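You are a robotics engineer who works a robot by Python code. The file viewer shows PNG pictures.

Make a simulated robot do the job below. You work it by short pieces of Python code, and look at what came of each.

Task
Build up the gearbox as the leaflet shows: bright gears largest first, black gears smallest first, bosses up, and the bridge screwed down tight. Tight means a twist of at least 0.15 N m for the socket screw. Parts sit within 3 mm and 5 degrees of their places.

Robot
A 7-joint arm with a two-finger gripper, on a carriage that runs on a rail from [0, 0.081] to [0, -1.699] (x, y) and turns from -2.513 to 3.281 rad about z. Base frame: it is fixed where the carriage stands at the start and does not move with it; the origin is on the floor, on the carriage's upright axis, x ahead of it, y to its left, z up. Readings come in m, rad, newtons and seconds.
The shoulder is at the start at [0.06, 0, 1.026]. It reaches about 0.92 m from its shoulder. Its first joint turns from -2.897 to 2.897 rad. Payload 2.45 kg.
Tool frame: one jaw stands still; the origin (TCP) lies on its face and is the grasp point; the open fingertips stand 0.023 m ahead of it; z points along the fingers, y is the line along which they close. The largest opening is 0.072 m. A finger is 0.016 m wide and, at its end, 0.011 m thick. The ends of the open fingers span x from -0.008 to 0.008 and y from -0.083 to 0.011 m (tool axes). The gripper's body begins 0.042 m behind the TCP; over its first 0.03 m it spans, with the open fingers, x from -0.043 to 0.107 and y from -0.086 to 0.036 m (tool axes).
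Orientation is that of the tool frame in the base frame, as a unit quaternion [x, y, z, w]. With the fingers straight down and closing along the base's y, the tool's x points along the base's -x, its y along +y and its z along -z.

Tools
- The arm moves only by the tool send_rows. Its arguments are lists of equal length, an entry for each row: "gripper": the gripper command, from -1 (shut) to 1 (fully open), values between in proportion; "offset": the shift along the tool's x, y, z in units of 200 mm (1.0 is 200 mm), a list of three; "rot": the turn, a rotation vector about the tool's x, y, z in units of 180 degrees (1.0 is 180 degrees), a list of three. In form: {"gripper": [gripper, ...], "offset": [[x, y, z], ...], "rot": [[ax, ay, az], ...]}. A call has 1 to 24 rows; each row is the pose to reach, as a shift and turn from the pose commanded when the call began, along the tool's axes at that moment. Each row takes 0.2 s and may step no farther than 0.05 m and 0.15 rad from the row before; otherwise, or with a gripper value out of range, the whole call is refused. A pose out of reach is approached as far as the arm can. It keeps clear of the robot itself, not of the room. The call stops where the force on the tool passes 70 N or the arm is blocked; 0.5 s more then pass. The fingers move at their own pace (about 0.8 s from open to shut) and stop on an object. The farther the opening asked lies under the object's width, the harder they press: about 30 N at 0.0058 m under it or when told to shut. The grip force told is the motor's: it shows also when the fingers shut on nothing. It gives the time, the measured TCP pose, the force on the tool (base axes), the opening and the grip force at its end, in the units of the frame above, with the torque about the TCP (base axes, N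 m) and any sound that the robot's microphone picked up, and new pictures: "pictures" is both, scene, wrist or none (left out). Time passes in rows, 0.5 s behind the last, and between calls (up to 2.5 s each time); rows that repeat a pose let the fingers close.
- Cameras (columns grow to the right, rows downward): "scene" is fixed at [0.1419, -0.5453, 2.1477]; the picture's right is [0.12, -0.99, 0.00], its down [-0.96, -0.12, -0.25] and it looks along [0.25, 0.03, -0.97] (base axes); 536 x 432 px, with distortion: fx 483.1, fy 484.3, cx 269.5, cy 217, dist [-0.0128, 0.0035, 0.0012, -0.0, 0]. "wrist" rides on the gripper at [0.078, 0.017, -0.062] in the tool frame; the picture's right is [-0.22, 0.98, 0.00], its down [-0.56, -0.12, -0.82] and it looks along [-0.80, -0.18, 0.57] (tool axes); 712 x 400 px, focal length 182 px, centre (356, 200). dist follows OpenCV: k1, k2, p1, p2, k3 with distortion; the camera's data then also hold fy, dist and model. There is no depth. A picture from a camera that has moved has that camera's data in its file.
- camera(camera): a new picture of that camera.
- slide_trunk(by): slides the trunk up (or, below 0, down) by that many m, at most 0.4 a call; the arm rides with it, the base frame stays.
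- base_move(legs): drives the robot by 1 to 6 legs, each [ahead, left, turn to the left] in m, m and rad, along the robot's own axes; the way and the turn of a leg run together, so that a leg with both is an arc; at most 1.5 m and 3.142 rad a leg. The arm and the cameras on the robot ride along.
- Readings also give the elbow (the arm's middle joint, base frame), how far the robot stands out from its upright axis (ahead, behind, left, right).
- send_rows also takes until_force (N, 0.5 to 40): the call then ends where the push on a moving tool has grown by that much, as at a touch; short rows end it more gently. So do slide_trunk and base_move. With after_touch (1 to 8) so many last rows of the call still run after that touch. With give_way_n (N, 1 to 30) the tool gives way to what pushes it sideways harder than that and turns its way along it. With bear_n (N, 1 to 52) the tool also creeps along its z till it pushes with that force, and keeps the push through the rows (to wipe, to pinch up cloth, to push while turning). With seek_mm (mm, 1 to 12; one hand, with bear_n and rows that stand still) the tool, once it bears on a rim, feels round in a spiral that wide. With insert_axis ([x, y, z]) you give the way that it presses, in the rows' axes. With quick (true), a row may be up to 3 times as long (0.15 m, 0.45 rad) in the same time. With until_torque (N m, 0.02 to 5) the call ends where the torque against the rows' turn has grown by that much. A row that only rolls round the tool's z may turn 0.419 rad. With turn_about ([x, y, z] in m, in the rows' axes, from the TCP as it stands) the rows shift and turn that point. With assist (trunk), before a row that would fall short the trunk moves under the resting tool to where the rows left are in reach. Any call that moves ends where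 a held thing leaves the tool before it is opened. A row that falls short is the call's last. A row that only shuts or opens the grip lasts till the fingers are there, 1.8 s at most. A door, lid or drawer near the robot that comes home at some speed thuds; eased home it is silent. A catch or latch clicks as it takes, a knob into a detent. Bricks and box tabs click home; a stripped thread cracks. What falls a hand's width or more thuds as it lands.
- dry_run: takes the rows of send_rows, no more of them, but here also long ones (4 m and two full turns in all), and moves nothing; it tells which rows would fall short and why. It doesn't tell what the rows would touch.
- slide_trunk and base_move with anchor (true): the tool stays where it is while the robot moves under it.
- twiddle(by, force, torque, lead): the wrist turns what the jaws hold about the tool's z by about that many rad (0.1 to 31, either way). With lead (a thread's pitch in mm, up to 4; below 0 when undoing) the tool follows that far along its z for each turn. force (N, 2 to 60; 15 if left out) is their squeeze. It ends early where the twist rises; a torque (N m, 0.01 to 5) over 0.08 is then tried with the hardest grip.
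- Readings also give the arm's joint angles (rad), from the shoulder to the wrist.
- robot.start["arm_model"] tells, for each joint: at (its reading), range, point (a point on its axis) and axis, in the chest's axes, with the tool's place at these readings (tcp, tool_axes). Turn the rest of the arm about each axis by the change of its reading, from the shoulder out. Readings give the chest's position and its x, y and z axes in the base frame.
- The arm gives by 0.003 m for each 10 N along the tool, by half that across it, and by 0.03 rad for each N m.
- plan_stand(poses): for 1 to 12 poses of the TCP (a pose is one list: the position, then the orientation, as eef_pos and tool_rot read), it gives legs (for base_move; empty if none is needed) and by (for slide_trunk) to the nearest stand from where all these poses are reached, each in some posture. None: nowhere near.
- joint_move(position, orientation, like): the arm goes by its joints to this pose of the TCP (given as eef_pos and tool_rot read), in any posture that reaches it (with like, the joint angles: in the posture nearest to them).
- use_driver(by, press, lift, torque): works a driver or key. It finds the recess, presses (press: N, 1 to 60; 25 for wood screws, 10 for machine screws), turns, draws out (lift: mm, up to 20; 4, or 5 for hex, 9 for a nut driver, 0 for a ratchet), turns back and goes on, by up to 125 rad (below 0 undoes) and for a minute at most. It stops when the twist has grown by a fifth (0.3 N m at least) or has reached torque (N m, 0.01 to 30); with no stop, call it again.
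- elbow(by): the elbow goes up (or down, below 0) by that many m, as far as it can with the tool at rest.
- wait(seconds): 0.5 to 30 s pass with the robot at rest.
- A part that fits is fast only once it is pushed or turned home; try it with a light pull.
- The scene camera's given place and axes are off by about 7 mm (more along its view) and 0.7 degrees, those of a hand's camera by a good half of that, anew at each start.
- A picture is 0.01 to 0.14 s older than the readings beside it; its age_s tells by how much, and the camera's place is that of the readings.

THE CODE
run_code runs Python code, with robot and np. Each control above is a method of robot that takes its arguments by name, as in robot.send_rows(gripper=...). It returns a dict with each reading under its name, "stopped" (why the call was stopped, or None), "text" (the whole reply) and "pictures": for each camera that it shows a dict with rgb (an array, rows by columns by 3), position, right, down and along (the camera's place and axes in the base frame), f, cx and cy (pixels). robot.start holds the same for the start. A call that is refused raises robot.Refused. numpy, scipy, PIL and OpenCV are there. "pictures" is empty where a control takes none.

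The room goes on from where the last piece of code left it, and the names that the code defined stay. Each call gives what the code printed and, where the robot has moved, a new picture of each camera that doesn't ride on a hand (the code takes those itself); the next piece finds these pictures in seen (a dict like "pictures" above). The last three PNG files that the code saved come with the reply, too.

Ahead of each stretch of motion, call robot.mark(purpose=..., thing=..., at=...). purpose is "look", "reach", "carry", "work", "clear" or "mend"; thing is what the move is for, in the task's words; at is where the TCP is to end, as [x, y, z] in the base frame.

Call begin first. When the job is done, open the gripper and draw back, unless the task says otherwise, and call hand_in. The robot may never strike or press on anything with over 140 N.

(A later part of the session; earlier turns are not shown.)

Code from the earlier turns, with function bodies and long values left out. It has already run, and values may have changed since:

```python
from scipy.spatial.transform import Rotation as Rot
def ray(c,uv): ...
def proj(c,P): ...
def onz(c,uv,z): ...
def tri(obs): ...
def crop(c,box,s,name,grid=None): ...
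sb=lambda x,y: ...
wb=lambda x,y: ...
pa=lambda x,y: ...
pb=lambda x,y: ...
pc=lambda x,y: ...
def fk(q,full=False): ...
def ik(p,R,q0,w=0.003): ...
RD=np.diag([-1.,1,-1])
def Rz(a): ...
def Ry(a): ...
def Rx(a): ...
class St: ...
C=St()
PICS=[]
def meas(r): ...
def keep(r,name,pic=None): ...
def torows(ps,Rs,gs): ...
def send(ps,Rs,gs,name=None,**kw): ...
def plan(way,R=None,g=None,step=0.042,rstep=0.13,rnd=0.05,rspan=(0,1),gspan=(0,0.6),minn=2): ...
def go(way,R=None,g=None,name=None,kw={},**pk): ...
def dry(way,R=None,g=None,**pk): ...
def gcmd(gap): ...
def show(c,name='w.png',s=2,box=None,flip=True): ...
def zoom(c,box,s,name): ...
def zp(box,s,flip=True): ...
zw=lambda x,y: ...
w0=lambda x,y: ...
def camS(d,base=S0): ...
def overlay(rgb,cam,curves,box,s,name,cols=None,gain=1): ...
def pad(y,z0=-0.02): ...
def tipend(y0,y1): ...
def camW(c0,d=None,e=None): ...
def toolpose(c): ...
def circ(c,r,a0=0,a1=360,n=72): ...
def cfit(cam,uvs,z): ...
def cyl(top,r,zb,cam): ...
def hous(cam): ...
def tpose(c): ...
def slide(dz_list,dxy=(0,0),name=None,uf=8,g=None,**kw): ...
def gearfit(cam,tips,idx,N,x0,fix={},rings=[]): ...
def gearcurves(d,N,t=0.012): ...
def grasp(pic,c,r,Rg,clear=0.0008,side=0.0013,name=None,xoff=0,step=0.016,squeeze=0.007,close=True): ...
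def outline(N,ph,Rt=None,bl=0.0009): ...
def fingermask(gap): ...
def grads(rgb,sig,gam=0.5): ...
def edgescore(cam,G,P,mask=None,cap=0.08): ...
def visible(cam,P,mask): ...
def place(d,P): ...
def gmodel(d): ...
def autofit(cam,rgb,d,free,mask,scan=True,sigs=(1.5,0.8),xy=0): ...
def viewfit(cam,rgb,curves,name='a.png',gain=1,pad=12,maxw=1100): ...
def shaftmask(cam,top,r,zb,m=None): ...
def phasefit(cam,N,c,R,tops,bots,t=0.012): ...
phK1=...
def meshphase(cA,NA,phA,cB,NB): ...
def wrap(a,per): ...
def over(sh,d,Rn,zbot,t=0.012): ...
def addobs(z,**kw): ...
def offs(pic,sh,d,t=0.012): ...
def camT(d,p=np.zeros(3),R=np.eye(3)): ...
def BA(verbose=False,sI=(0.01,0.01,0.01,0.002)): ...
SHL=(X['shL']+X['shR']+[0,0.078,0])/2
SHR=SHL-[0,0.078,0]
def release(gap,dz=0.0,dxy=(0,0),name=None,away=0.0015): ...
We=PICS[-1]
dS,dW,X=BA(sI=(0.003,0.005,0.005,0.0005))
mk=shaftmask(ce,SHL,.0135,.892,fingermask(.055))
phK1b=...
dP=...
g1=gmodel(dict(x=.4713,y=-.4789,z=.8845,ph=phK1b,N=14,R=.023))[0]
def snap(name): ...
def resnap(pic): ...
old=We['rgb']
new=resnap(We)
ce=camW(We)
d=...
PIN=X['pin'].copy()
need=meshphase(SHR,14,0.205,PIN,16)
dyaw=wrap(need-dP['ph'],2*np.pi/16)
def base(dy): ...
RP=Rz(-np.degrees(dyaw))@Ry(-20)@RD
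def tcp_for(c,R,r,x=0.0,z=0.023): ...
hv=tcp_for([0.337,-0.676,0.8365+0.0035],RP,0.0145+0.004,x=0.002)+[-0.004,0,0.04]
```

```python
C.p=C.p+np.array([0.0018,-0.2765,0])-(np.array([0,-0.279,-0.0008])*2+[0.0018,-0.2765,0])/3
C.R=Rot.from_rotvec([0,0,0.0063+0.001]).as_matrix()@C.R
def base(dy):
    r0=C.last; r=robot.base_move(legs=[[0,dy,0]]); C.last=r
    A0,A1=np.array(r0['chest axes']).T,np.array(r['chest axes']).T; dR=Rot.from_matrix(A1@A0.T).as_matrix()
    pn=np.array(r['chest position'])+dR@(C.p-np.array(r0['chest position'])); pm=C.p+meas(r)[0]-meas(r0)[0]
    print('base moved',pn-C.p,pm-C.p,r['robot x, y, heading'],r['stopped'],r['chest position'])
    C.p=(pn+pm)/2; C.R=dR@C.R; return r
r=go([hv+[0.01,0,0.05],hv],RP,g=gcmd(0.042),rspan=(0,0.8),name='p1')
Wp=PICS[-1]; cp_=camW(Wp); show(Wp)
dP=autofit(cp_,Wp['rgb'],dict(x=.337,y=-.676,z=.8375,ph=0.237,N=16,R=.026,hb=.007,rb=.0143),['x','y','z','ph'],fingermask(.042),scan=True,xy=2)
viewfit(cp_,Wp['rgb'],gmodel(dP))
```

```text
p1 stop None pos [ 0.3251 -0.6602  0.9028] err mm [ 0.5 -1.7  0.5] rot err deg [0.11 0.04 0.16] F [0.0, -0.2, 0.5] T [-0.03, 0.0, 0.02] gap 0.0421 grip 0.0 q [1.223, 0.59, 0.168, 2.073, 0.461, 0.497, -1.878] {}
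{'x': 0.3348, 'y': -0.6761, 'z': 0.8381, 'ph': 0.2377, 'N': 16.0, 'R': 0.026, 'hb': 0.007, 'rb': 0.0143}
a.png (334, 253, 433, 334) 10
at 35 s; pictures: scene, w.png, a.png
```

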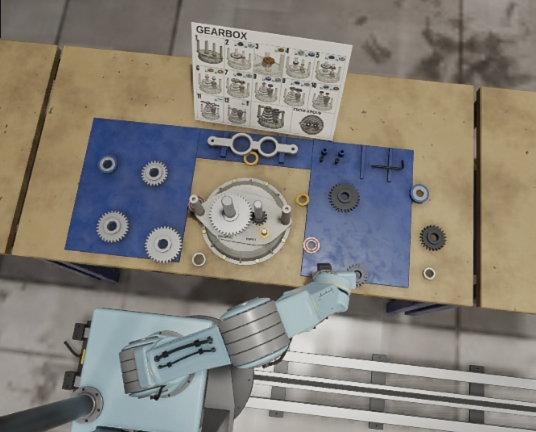

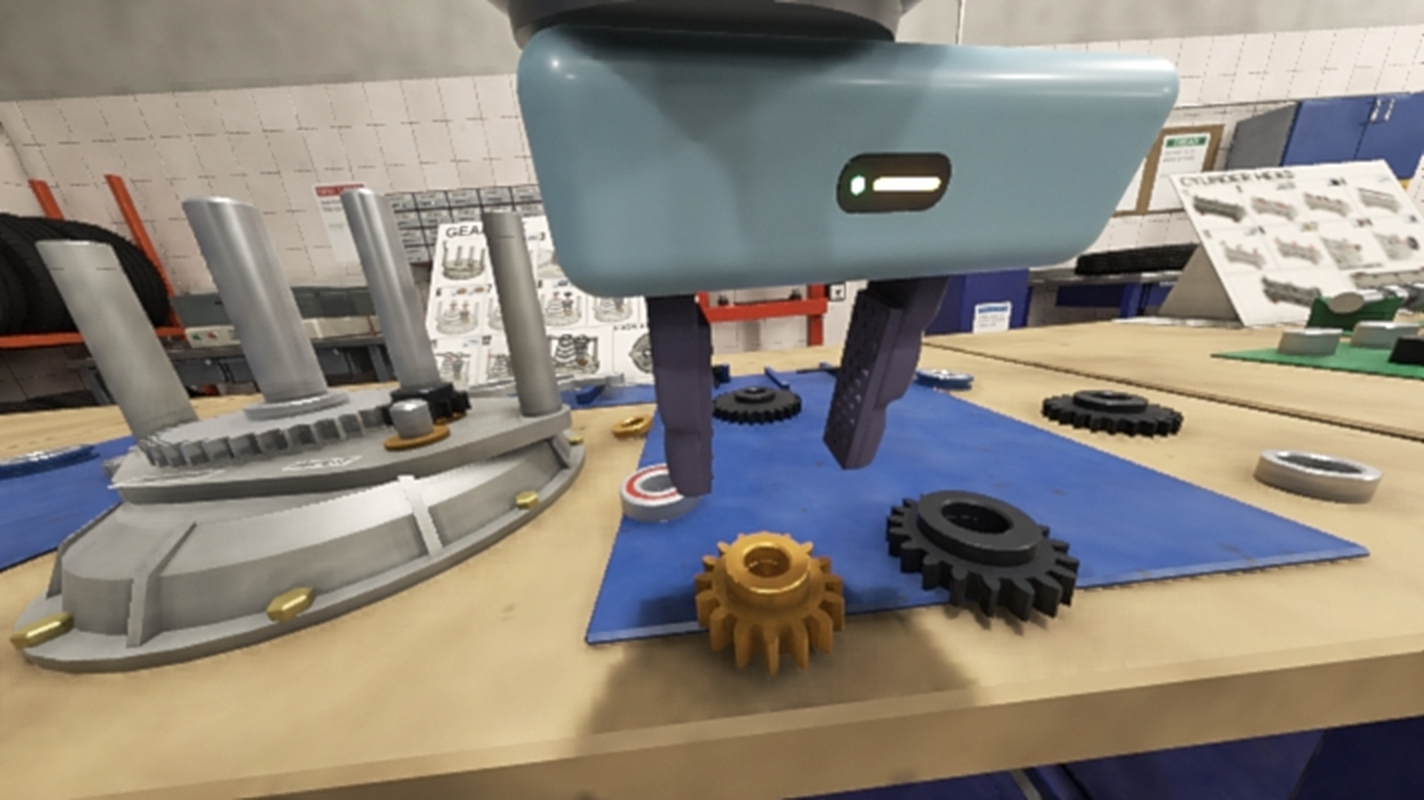

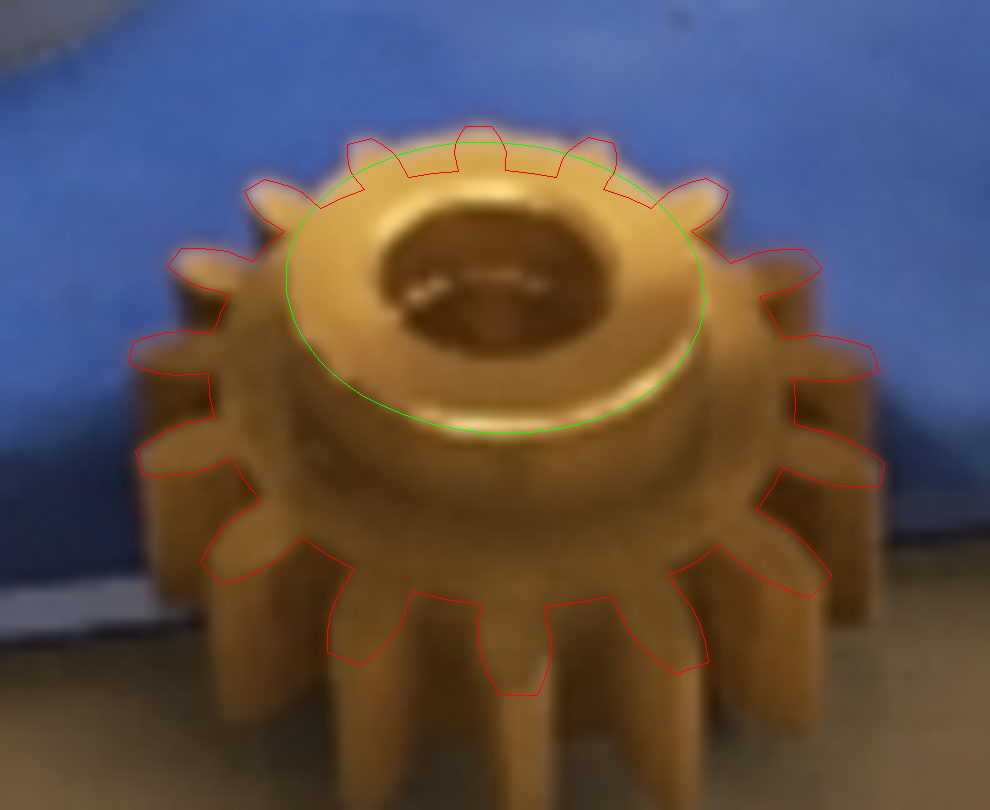

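```python
def grasp2(pic,c,r,Rg,x=0.0,side=0.0013,name=None,step=0.016,squeeze=0.007,close=True,up=np.array([0,0,1.]),h0=0.018):
    """c: point of the part's axis that is to lie level with the pads' end"""
    p0,R0=tpose(pic)
    tgt=tcp_for(c,Rg,r+side,x)+(pic['cp']-p0)
    h=(C.p-tgt)@up
    ps,Rs,gs=plan([tgt+up*min(h0,h*0.6),tgt],Rg,step=step,rnd=0.012,rspan=(0,0.6))
    if close:
        t2=tgt-Rg[:,1]*side*0.5
        ps+=[t2,t2]; Rs+=[Rg,Rg]; gs+=[gcmd(2*r+0.002),gcmd(max(2*r-squeeze,0))]
    return send(ps,Rs,gs,name)
r=grasp2(Wp,[0.3352,-0.6761,0.8407],0.0148,RP,x=0.002,name='p2')
Wq=PICS[-1]
def handfit(pic,d,free,Rn=None,**k):
    """fit in world axes about the TCP, for the commanded hand orientation"""
    cam=camT(dW,np.zeros(3),pic['cR'] if Rn is None else Rn)
    d=autofit(cam,pic['rgb'],d,free,fingermask(pic['gap']),**k); return cam,d
c0=RP@np.array([0.002,-0.0148,0.023])-[0,0,0.003]
cam,dPh=handfit(Wq,dict(x=c0[0],y=c0[1],z=c0[2],ax=0,ay=0,ph=0.237,N=16,R=.026,hb=.007,rb=.0147),['x','y','z','ph'],xy=1); print(c0)
viewfit(cam,Wq['rgb'],gmodel(dPh),pad=25)
```

```text
p2 stop None pos [ 0.3271 -0.6611  0.8608] err mm [ 0.5 -0.5 -1.5] rot err deg [0.22 0.05 0.18] F [-1.0, -0.7, -0.3] T [0.02, -0.01, 0.05] gap 0.0294 grip 29.8 q [1.258, 0.688, 0.218, 2.075, 0.518, 0.384, -1.904] {}
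{'x': 0.0099, 'y': -0.0143, 'z': -0.0261, 'ax': 0.0, 'ay': 0.0, 'ph': 0.2215, 'N': 16.0, 'R': 0.026, 'hb': 0.007, 'rb': 0.0147}
[ 0.0079 -0.0139 -0.0253]
a.png (312, 194, 444, 288) 8
at 38 s; pictures: scene, a.png
```

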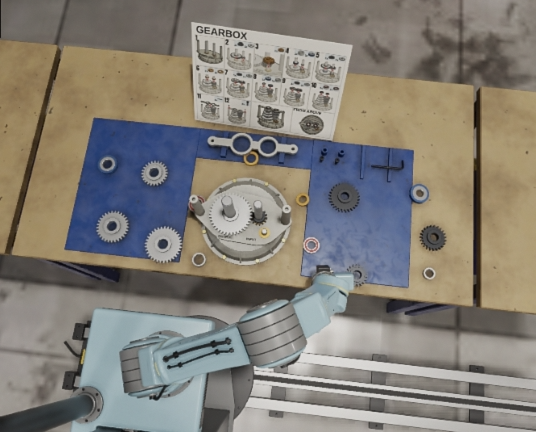

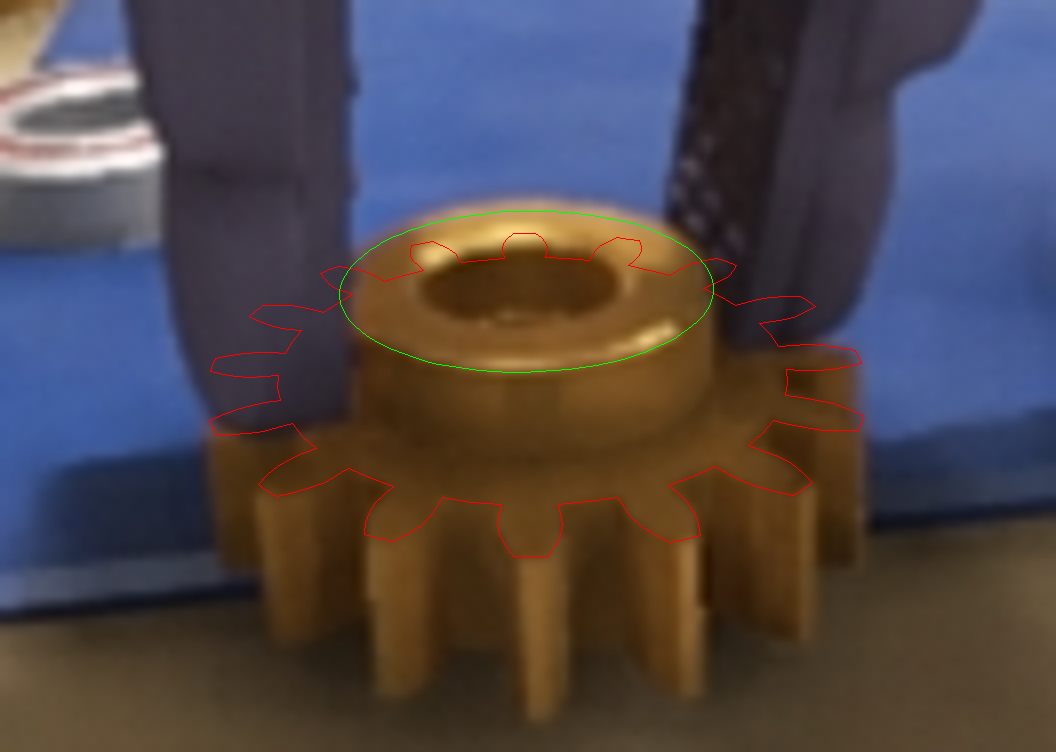

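```python
cam,dPh=handfit(Wq,dPh,['x','y','z','ph','ax','ay'],scan=False)
viewfit(cam,Wq['rgb'],gmodel(dPh)+[place(dPh,outline(16,dPh['ph'])-[0,0,.012])],pad=15,gain=1.5)
```

```text
{'x': 0.0098, 'y': -0.0146, 'z': -0.0261, 'ax': -0.0158, 'ay': 0.0017, 'ph': 0.2035, 'N': 16.0, 'R': 0.026, 'hb': 0.007, 'rb': 0.0147}
a.png (323, 204, 434, 297) 9
at 38 s; pictures: a.png
```

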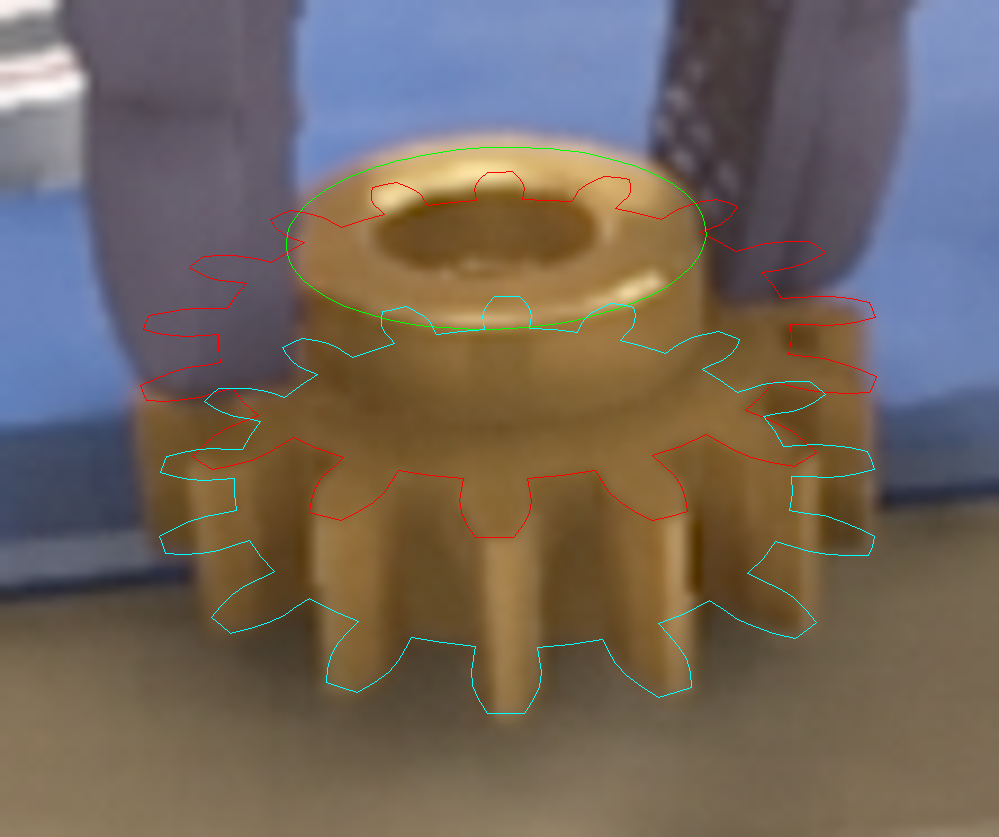

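```python
zq=zp((323,204,434,297),9)
for z in (-0.0245,-0.0255,-0.0265):
    phP=phasefit(cam,16,[.009,-.0143,z],.026,[zq(*p) for p in[(498,533),(325,512),(198,460),(137,392),(676,517),(812,458),(868,318)]],[zq(*p) for p in[(512,716),(340,694),(212,634),(150,545),(680,693),(812,630),(878,535)]])
Rn=Ry(-20)@RD
```

```text
xy [ 0.0074 -0.0139] ph -0.1638698469450302 R 0.025645817348679524 rms mm 0.4540809351823028
xy [ 0.0091 -0.0142] ph -0.1638388389232335 R 0.026075469036034988 rms mm 0.43278541363794426
xy [ 0.0108 -0.0145] ph -0.16380883789621856 R 0.026505120585552742 rms mm 0.4328334155791501
at 38 s; pictures: none, as the robot has not moved
```

```python
dy=wrap(need-0.229,2*np.pi/16); Rn=Rz(np.degrees(dy))@RP
vP=Rz(np.degrees(dy))@np.array([0.009,-0.0142,-0.0255-0.012])
tg=np.array([PIN[0],PIN[1],0.899])-vP
robot.mark(purpose='carry',thing='brass pinion',at=[float(tg[0]),float(tg[1]),0.910])
r=go([C.p+[0,0,0.075],[0.385,-0.515,0.952],tg+[0,0,0.012],tg],Rn,rnd=0.04,step=0.035,name='p3')
Wq=PICS[-1]; cw=camW(Wq); show(Wq)
dd=dict(x=0,y=0,z=0,ph=need,N=16,R=.026,hb=.0075,rb=.0147); dd['x'],dd['y'],dd['z']=tpose(Wq)[0]+vP+[0,0,.012]
overlay(Wq['rgb'],cw,[circ(PIN,.005),circ(PIN-[0,0,.0185],.016),gmodel(dict(x=.4707,y=-.4004,z=.885,ph=.004,N=38))[0],gmodel(dict(x=.471,y=-.479,z=.885,ph=.205,N=14))[0],gmodel(dd)[0]],(240,190,480,340),6,'a.png')
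```

```text
TEXT time_s: 39.8 | eef_pos: [0.3956, -0.5063, 0.9504] | tool_rot: [-0.018, 0.985, 0.002, 0.171] | contact_force: [0.4, -0.3, -0.3] | torque: [0.02, 0.07, -0.03] | finger_gap: 0.0224 | grip_force: 0.0 | 
p3 stop stopped in row 10: the held thing left the tool; the commanded pose is now the measured one pos [ 0.3956 -0.5063  0.9504] err mm [-28.6 -22.7  13.9] rot err deg [-0.13  0.3   1.6 ] F [0.4, -0.3, -0.3] T [0.02, 0.07, -0.03] gap 0.0224 grip 0.0 q [0.86, 0.356, 0.183, 2.318, 0.593, 0.304, -1.435] {}
at 40 s; pictures: scene, w.png, a.png
```

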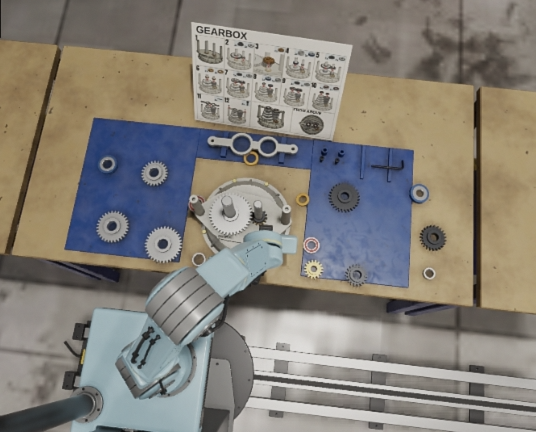

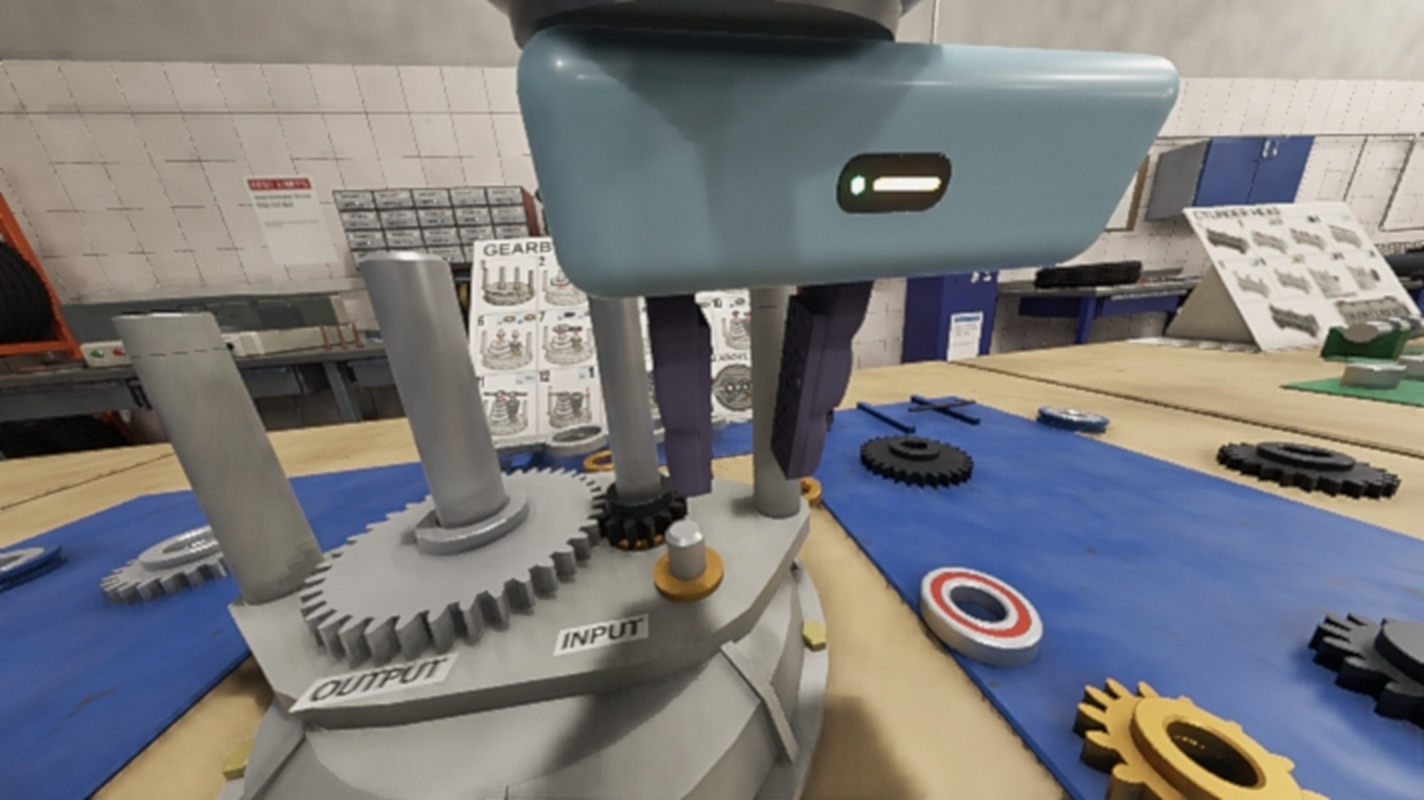

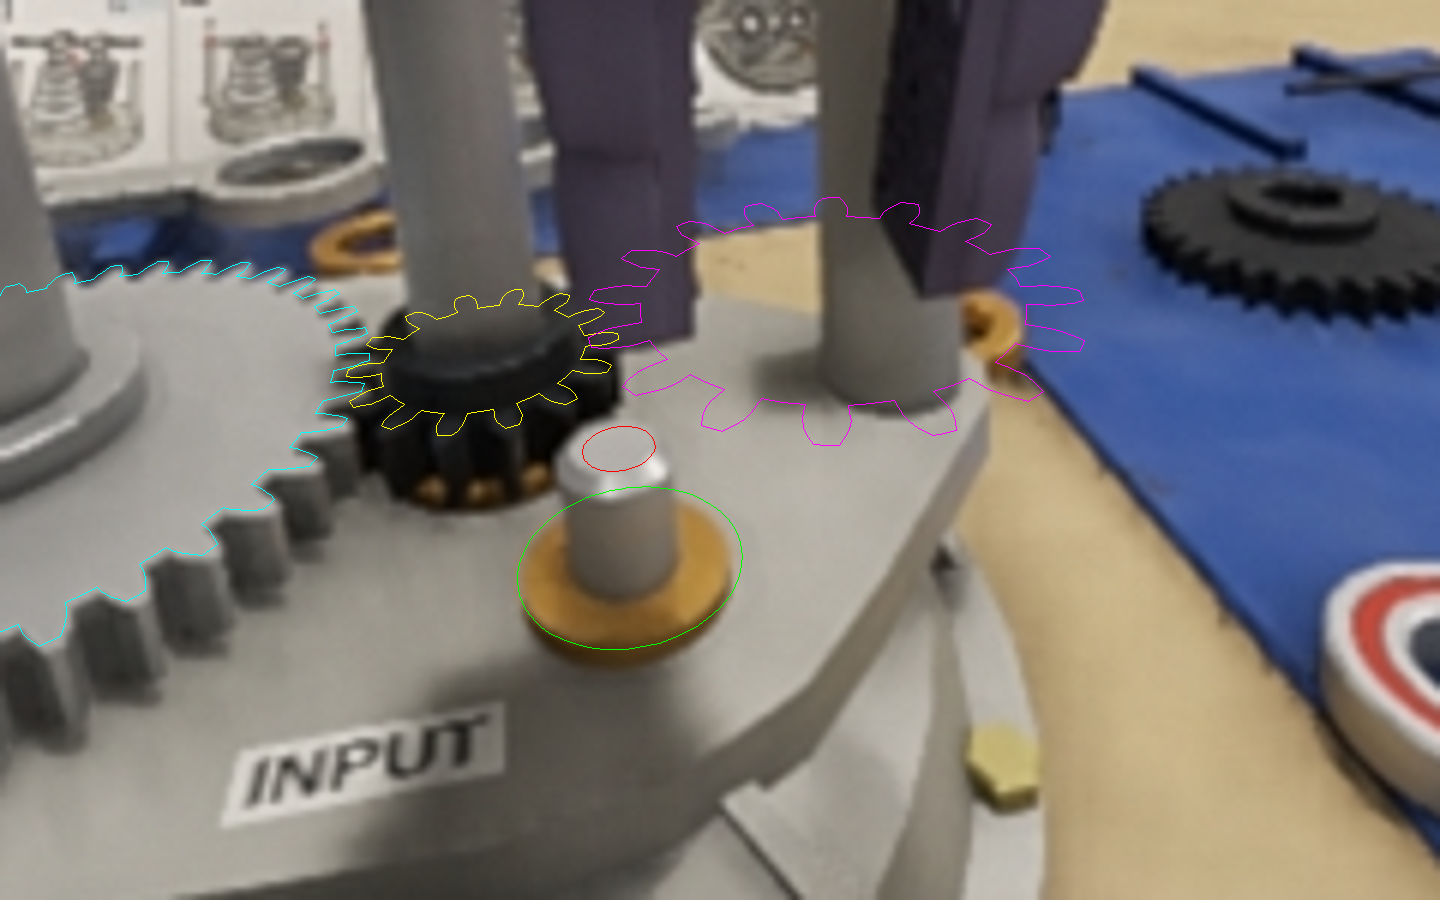

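```python
SC1=camS(dS,seen['scene'])
crop(seen['scene'],(285,230,375,295),12,'b.png')
print(onz(SC1,[(313.3,268.3)],0.845), onz(cw,[zw(1212,755)],0.845))
c0=onz(cw,[zw(1212,755)],0.8445)[0]
dP=autofit(cw,Wq['rgb'],dict(x=c0[0],y=c0[1],z=.8375,ph=0,N=16,R=.026,hb=.007,rb=.0147),['x','y','ph'],fingermask(.0224),scan=True,xy=2)
viewfit(cw,Wq['rgb'],gmodel(dP))
```

```text
[[ 0.3518 -0.6429  0.845 ]] [[ 0.3503 -0.64    0.845 ]]
{'x': 0.3512, 'y': -0.6417, 'z': 0.8375, 'ph': 0.2601, 'N': 16.0, 'R': 0.026, 'hb': 0.007, 'rb': 0.0147}
a.png (528, 327, 703, 400) 6
at 40 s; pictures: b.png, a.png
```

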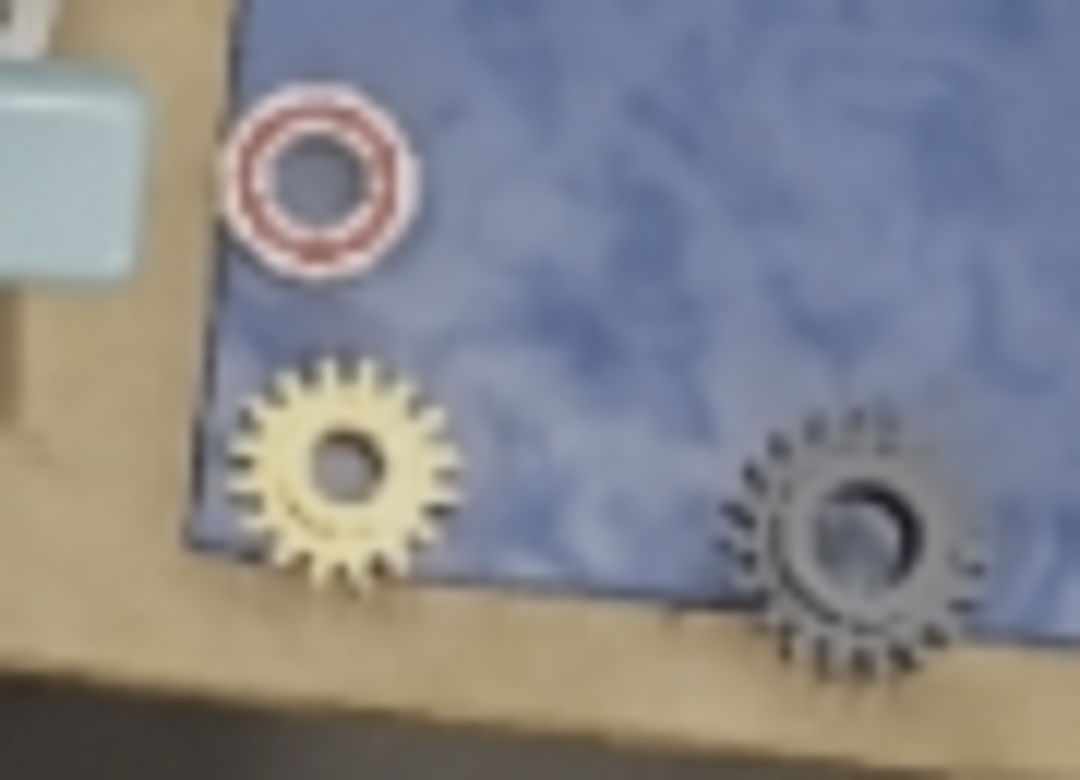

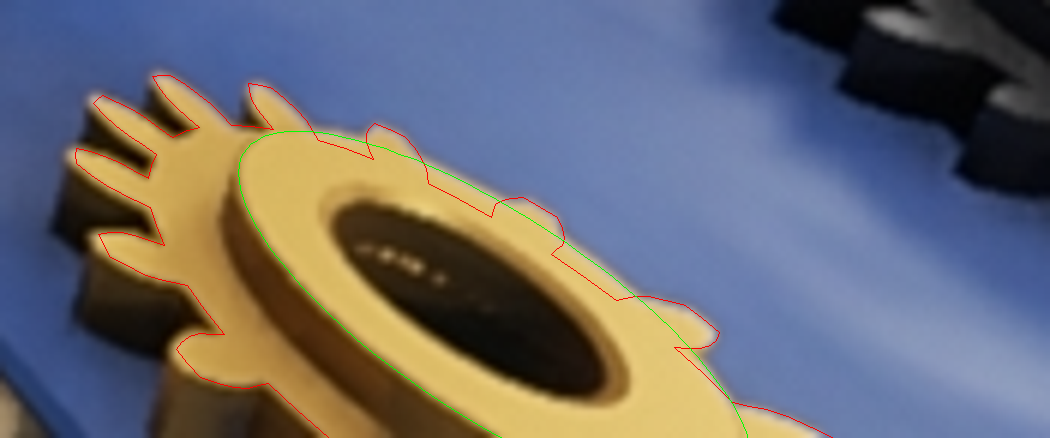

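```python
KP2=Wq
RP=Rz(np.degrees(wrap(dP['ph']+np.pi/16,np.pi/8)))@Ry(-20)@RD
hv=tcp_for([0.3512,-0.6417,0.8297],RP,0.0255+0.003,x=0.001)+[0,0,0.04]
robot.mark(purpose='mend',thing='brass pinion',at=[float(hv[0]),float(hv[1]),float(hv[2]-0.04)])
r=go([[0.35,-0.60,0.945],hv],RP,g=gcmd(0.062),step=0.035,name='p4')
Wp=PICS[-1]; cp_=camW(Wp)
dP=autofit(cp_,Wp['rgb'],dP,['x','y','z','ph'],fingermask(.062),scan=True,xy=1)
viewfit(cp_,Wp['rgb'],gmodel(dP)+[place(dP,outline(16,dP['ph'])-[0,0,.012])],pad=25)
```

```text
p4 stop None pos [ 0.3403 -0.6159  0.893 ] err mm [-2.2 -2.2  1.3] rot err deg [ 0.11 -0.28 -0.26] F [0.3, 0.2, 1.3] T [0.02, 0.02, 0.0] gap 0.0624 grip 0.0 q [1.234, 0.576, 0.283, 2.201, 0.579, 0.302, -1.763] {}
{'x': 0.3502, 'y': -0.6426, 'z': 0.8376, 'ph': 0.2535, 'N': 16.0, 'R': 0.026, 'hb': 0.007, 'rb': 0.0147}
a.png (334, 227, 461, 345) 7
at 41 s; pictures: scene, a.png
```

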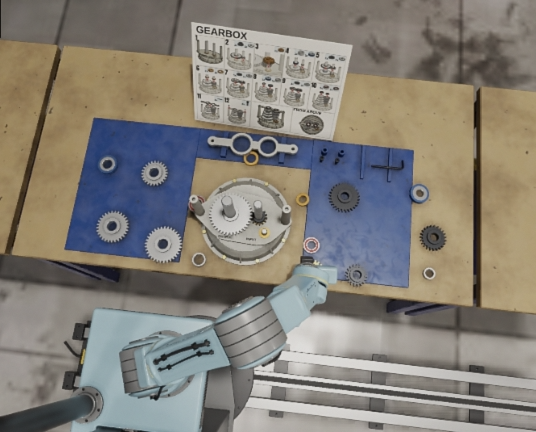

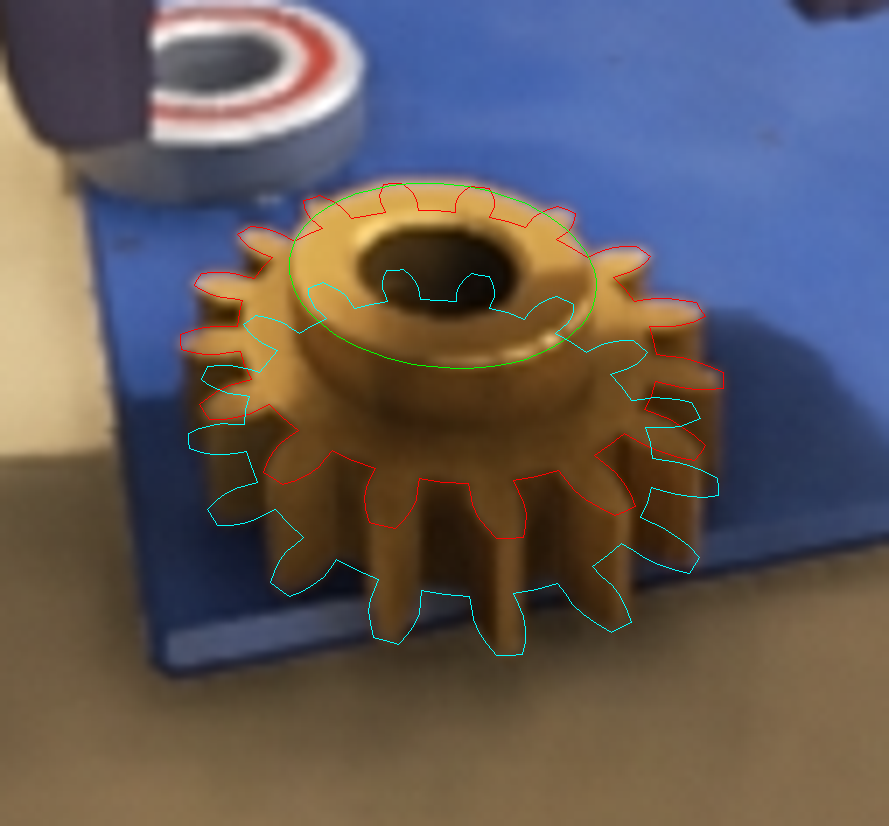

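```python
def resync(k=0.5,kr=0.5):
    mp,mR=meas(C.last); C.p=C.p+k*(mp-C.p); C.R=Rot.from_rotvec(kr*Rot.from_matrix(mR@C.R.T).as_rotvec()).as_matrix()@C.R
    P=PICS[-1]
    if np.allclose(P['tp'],mp): P['cp']=C.p.copy(); P['cR']=C.R.copy(); P['ap'],P['aR']=toolpose(P)
resync(0.55,0.4); cp_=camW(Wp)
dP=autofit(cp_,Wp['rgb'],dP,['x','y','z','ph'],fingermask(.062),scan=False)
RP=Rz(np.degrees(wrap(dP['ph']+np.pi/16,np.pi/8)))@Ry(-20)@RD
r=grasp2(Wp,[dP['x'],dP['y'],dP['z']-0.012+0.0015+0.0024],0.0256,RP,x=0.001,side=0.002,name='p5',h0=0.025,squeeze=0.009)
Wq=PICS[-1]
c0=RP@np.array([0.001,-0.0256,0.023])+[0,0,0.008]
cam,dPh=handfit(Wq,dict(x=c0[0],y=c0[1],z=c0[2],ax=0,ay=0,ph=0.25,N=16,R=.026,hb=.007,rb=.0147),['x','y','z','ph'],xy=1); print(c0)
viewfit(cam,Wq['rgb'],gmodel(dPh)+[place(dPh,outline(16,dPh['ph'])-[0,0,.012])],pad=25)
```

```text
{'x': 0.3499, 'y': -0.6429, 'z': 0.8379, 'ph': 0.2532, 'N': 16.0, 'R': 0.026, 'hb': 0.007, 'rb': 0.0147}
p5 stop None pos [ 0.3424 -0.6175  0.8501] err mm [ 0.1 -1.2 -1.3] rot err deg [-0.01  0.08  0.11] F [-0.3, -0.8, -0.3] T [-0.05, -0.02, -0.01] gap 0.0517 grip 28.7 q [1.271, 0.689, 0.337, 2.196, 0.62, 0.175, -1.773] {}
{'x': 0.0059, 'y': -0.025, 'z': -0.0138, 'ax': 0.0, 'ay': 0.0, 'ph': 0.2514, 'N': 16.0, 'R': 0.026, 'hb': 0.007, 'rb': 0.0147}
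[ 0.0084 -0.0252 -0.014 ]
a.png (326, 178, 464, 288) 7
at 43 s; pictures: scene, a.png
```

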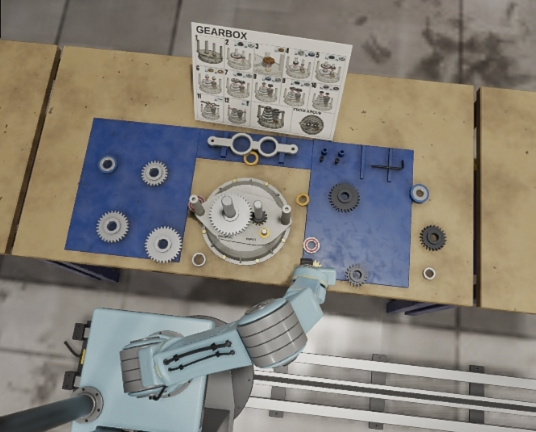

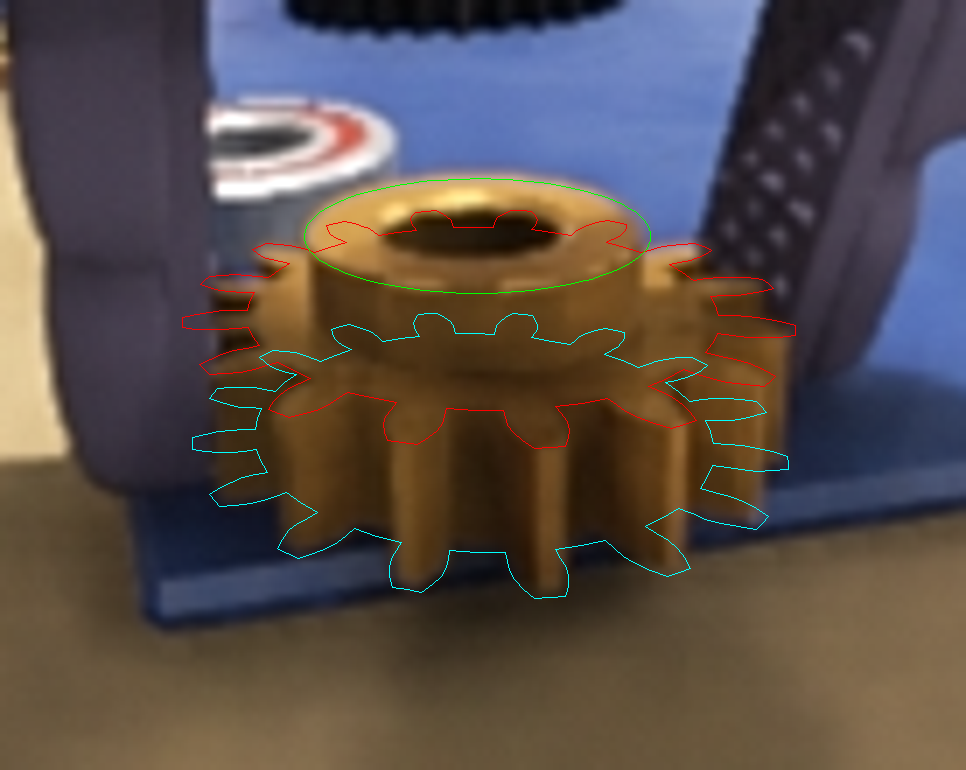

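```python
def sil(cam,uvL,uvR,r):
    a,b=ray(cam,[uvL,uvR])[:,:2]; a/=np.linalg.norm(a); b/=np.linalg.norm(b); h=np.arccos(a@b)/2; m=(a+b)/np.linalg.norm(a+b)
    return cam['position'][:2]+m*r/np.sin(h)
zq=zp((326,178,464,288),7)
print(sil(cam,zq(311,280),zq(644,280),0.0148))
for z in (-0.0138,-0.0148,-0.0158):
    phP=phasefit(cam,16,[.008,-.025,z],.026,[zq(*p) for p in[(406,442),(553,446),(283,412),(680,424),(764,382),(786,330),(768,287),(707,248)]],[zq(*p) for p in[(406,592),(550,597),(290,554),(678,572),(757,522),(784,462)]])
dy=wrap(need-0.252,2*np.pi/16); Rn=Rz(np.degrees(dy))@RP; print(np.degrees(dy))
vP=Rz(np.degrees(dy))@np.array([0.0078,-0.0254,-0.0146-0.012])
tg=np.array([PIN[0],PIN[1],0.899])-vP
robot.mark(purpose='carry',thing='brass pinion',at=[float(tg[0]),float(tg[1]),0.899])
r=go([C.p+[0,0,0.07],[0.39,-0.505,0.945],tg+[0,0,0.012],tg],Rn,rnd=0.04,step=0.03,name='p6')
Wq=PICS[-1]; cw=camW(Wq)
dd=dict(x=0,y=0,z=0,ph=need,N=16,R=.026,hb=.0075,rb=.0147); dd['x'],dd['y'],dd['z']=tpose(Wq)[0]+vP+[0,0,.012]
overlay(Wq['rgb'],cw,[circ(PIN,.005),circ(PIN-[0,0,.0185],.015),gmodel(dict(x=.4707,y=-.4004,z=.885,ph=.004,N=38))[0],circ(X['postR']*[1,1,0]+[0,0,.869],.011),gmodel(dd)[0]],(240,180,500,340),6,'a.png')
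```

```text
[ 0.0096 -0.0262]
xy [ 0.0057 -0.0249] ph -0.14241474260599424 R 0.02563274284143982 rms mm 0.21875267924347175
xy [ 0.0077 -0.0256] ph -0.14148523960278866 R 0.02622195469299936 rms mm 0.2675552558351424
xy [ 0.0098 -0.0263] ph -0.14059661732189066 R 0.026811188606160573 rms mm 0.3734099697163184
-8.62186437770363
p6 stop None pos [ 0.4268 -0.4759  0.9256] err mm [-0.6 -3.4  0. ] rot err deg [-0.    0.06  0.13] F [-0.3, 0.2, -1.1] T [0.06, 0.03, 0.0] gap 0.0517 grip 27.8 q [0.723, 0.428, 0.192, 2.328, 0.716, 0.126, -1.227] {}
at 45 s; pictures: scene, a.png
```

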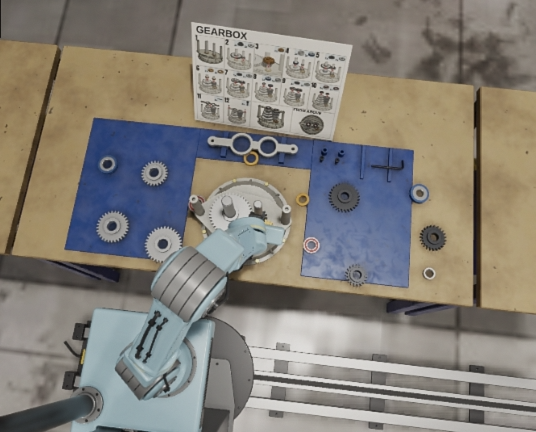

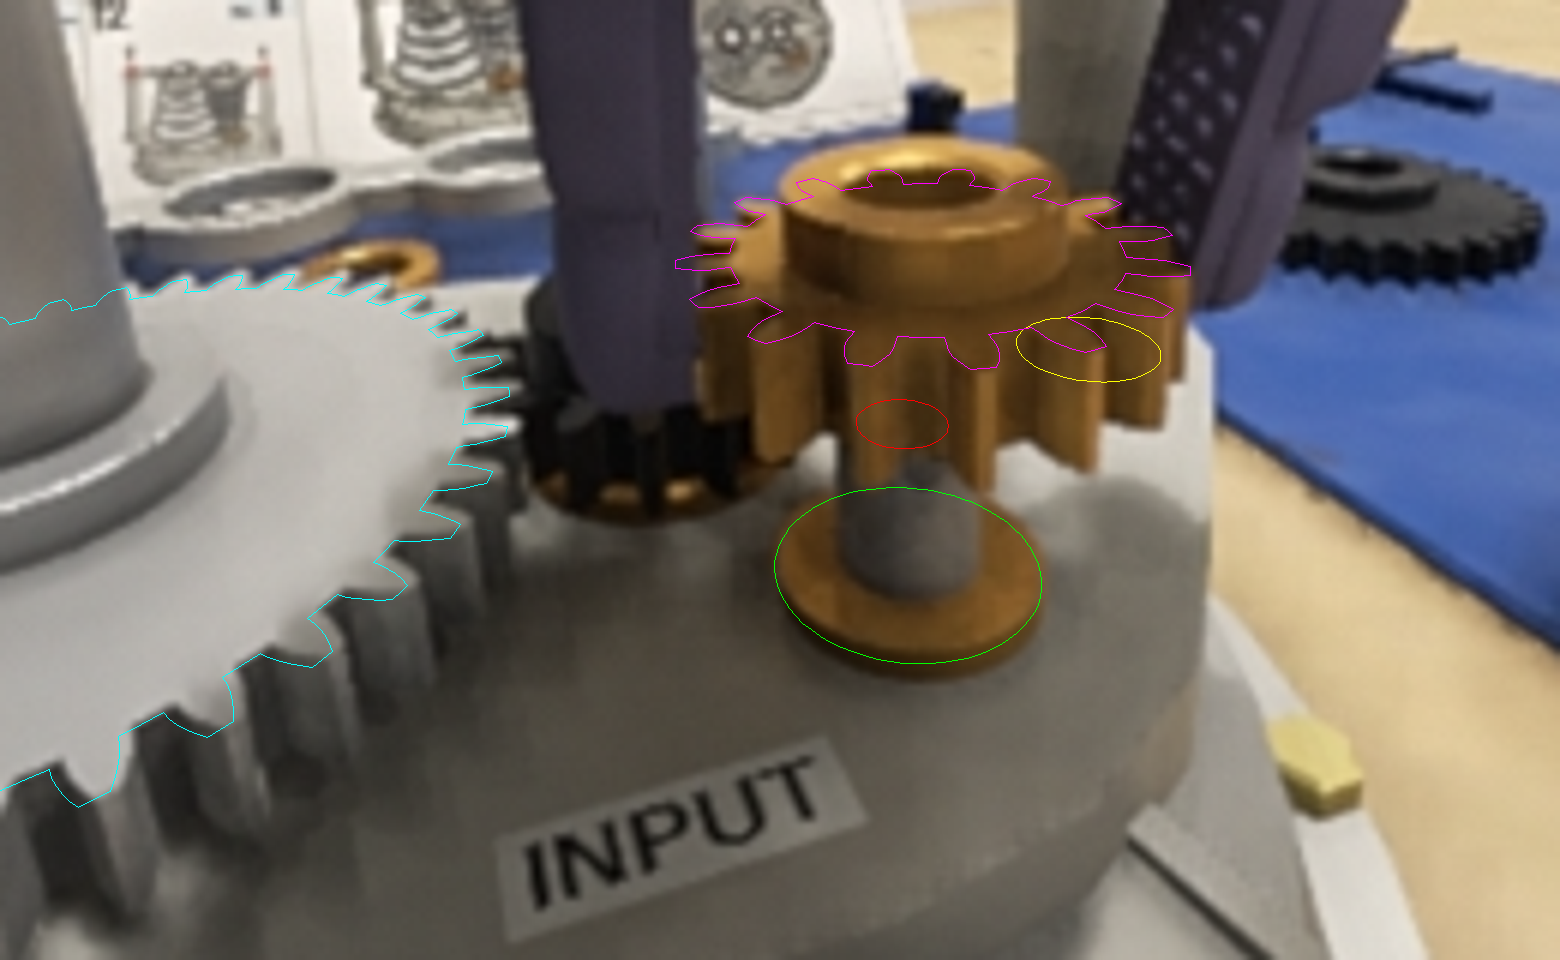

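```python
zq=zp((240,180,500,340),6)
addobs(zq,lab3=(506,942),lab4=(827,734),bolt4=(1314,752))
dS,dW,X=BA(sI=(0.003,0.005,0.005,0.0005)); cD=camT(dW,np.zeros(3),RD); cw=camW(Wq)
wsh=[zq(*p) for p in[(779,560),(800,612),(860,648),(925,657),(990,642),(1032,610),(1046,570),(1025,525),(800,518)]]
for z in (0.871,0.872,0.873): print(cfit(cw,wsh,z))
mk=shaftmask(cw,SHL,.0135,.892,fingermask(.0517))
d=autofit(cw,Wq['rgb'],dict(x=.4707,y=-.4004,z=.885,ph=0.004,N=38,R=.059),['x','y','z','ph'],mk,scan=False)
p0=tpose(Wq)[0]; print(p0,C.p,'pinion',p0+vP,'pin',X['pin'],'boss sil',sil(cw,zq(785,250),zq(1068,250),.0146))
```

```text
scene [-0.0021 -0.0038  0.0079  0.0022  0.0009 -0.011 ] -0.0001674199286484841 wrist [ 0.0006 -0.0011  0.     -0.0001  0.0013 -0.0099 -0.001  -0.003  -0.0027  0.      0.0008] [0.0009 0.0006 0.001  0.0026 0.0025 0.0027 0.0025 0.0042 0.0045 0.0005] rms 0.6440009897837361 cost 46.62310114507328
(array([ 0.4322, -0.4994,  0.871 ]), np.float64(0.015203150565812793), np.float64(0.00027954660527094397))
(array([ 0.431 , -0.4988,  0.872 ]), np.float64(0.015024697126022236), np.float64(0.0002762653082084884))
(array([ 0.4298, -0.4982,  0.873 ]), np.float64(0.01484624368622056), np.float64(0.00027298401114598245))
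{'x': 0.4697, 'y': -0.4012, 'z': 0.8855, 'ph': 0.0045, 'N': 38.0, 'R': 0.059}
[ 0.427  -0.4746  0.9248] [ 0.4274 -0.4725  0.9256] pinion [ 0.4309 -0.5009  0.8982] pin [ 0.4309 -0.4985  0.8911] boss sil [ 0.431  -0.5011]
at 45 s; pictures: none, as the robot has not moved
```

```python
r=slide([0.001,0.004,0.007,0.009,0.011,0.013,0.015,0.017,0.020,0.023,0.025,0.026],dxy=(0.0001,0.0022),name='p7',uf=6)
Wq=PICS[-1]; cw=camW(Wq); print(tpose(Wq)[0]+vP)
zoom(Wq,(240,180,500,340),6,'a.png')
```

```text
TEXT time_s: 46.9 | eef_pos: [0.427, -0.4715, 0.9203] | tool_rot: [0.045, 0.984, -0.009, 0.175] | contact_force: [-0.8, -0.2, -0.6] | torque: [0.02, -0.04, -0.01] | finger_gap: 0.0517 | grip_force: 28.9 | 
p7 stop stopped in row 5: the force on the tool changed by as much as was asked; the commanded pose now lies on the row's line, as far along as the tool got pos [ 0.427  -0.4715  0.9203] err mm [-0.5 -1.2 20.7] rot err deg [-0.13 -0.16  0.11] F [-0.8, -0.2, -0.6] T [0.02, -0.04, -0.01] gap 0.0517 grip 28.9 q [0.752, 0.44, 0.237, 2.34, 0.737, 0.086, -1.225] {}
[ 0.4309 -0.4975  0.8937]
at 47 s; pictures: scene, a.png
```

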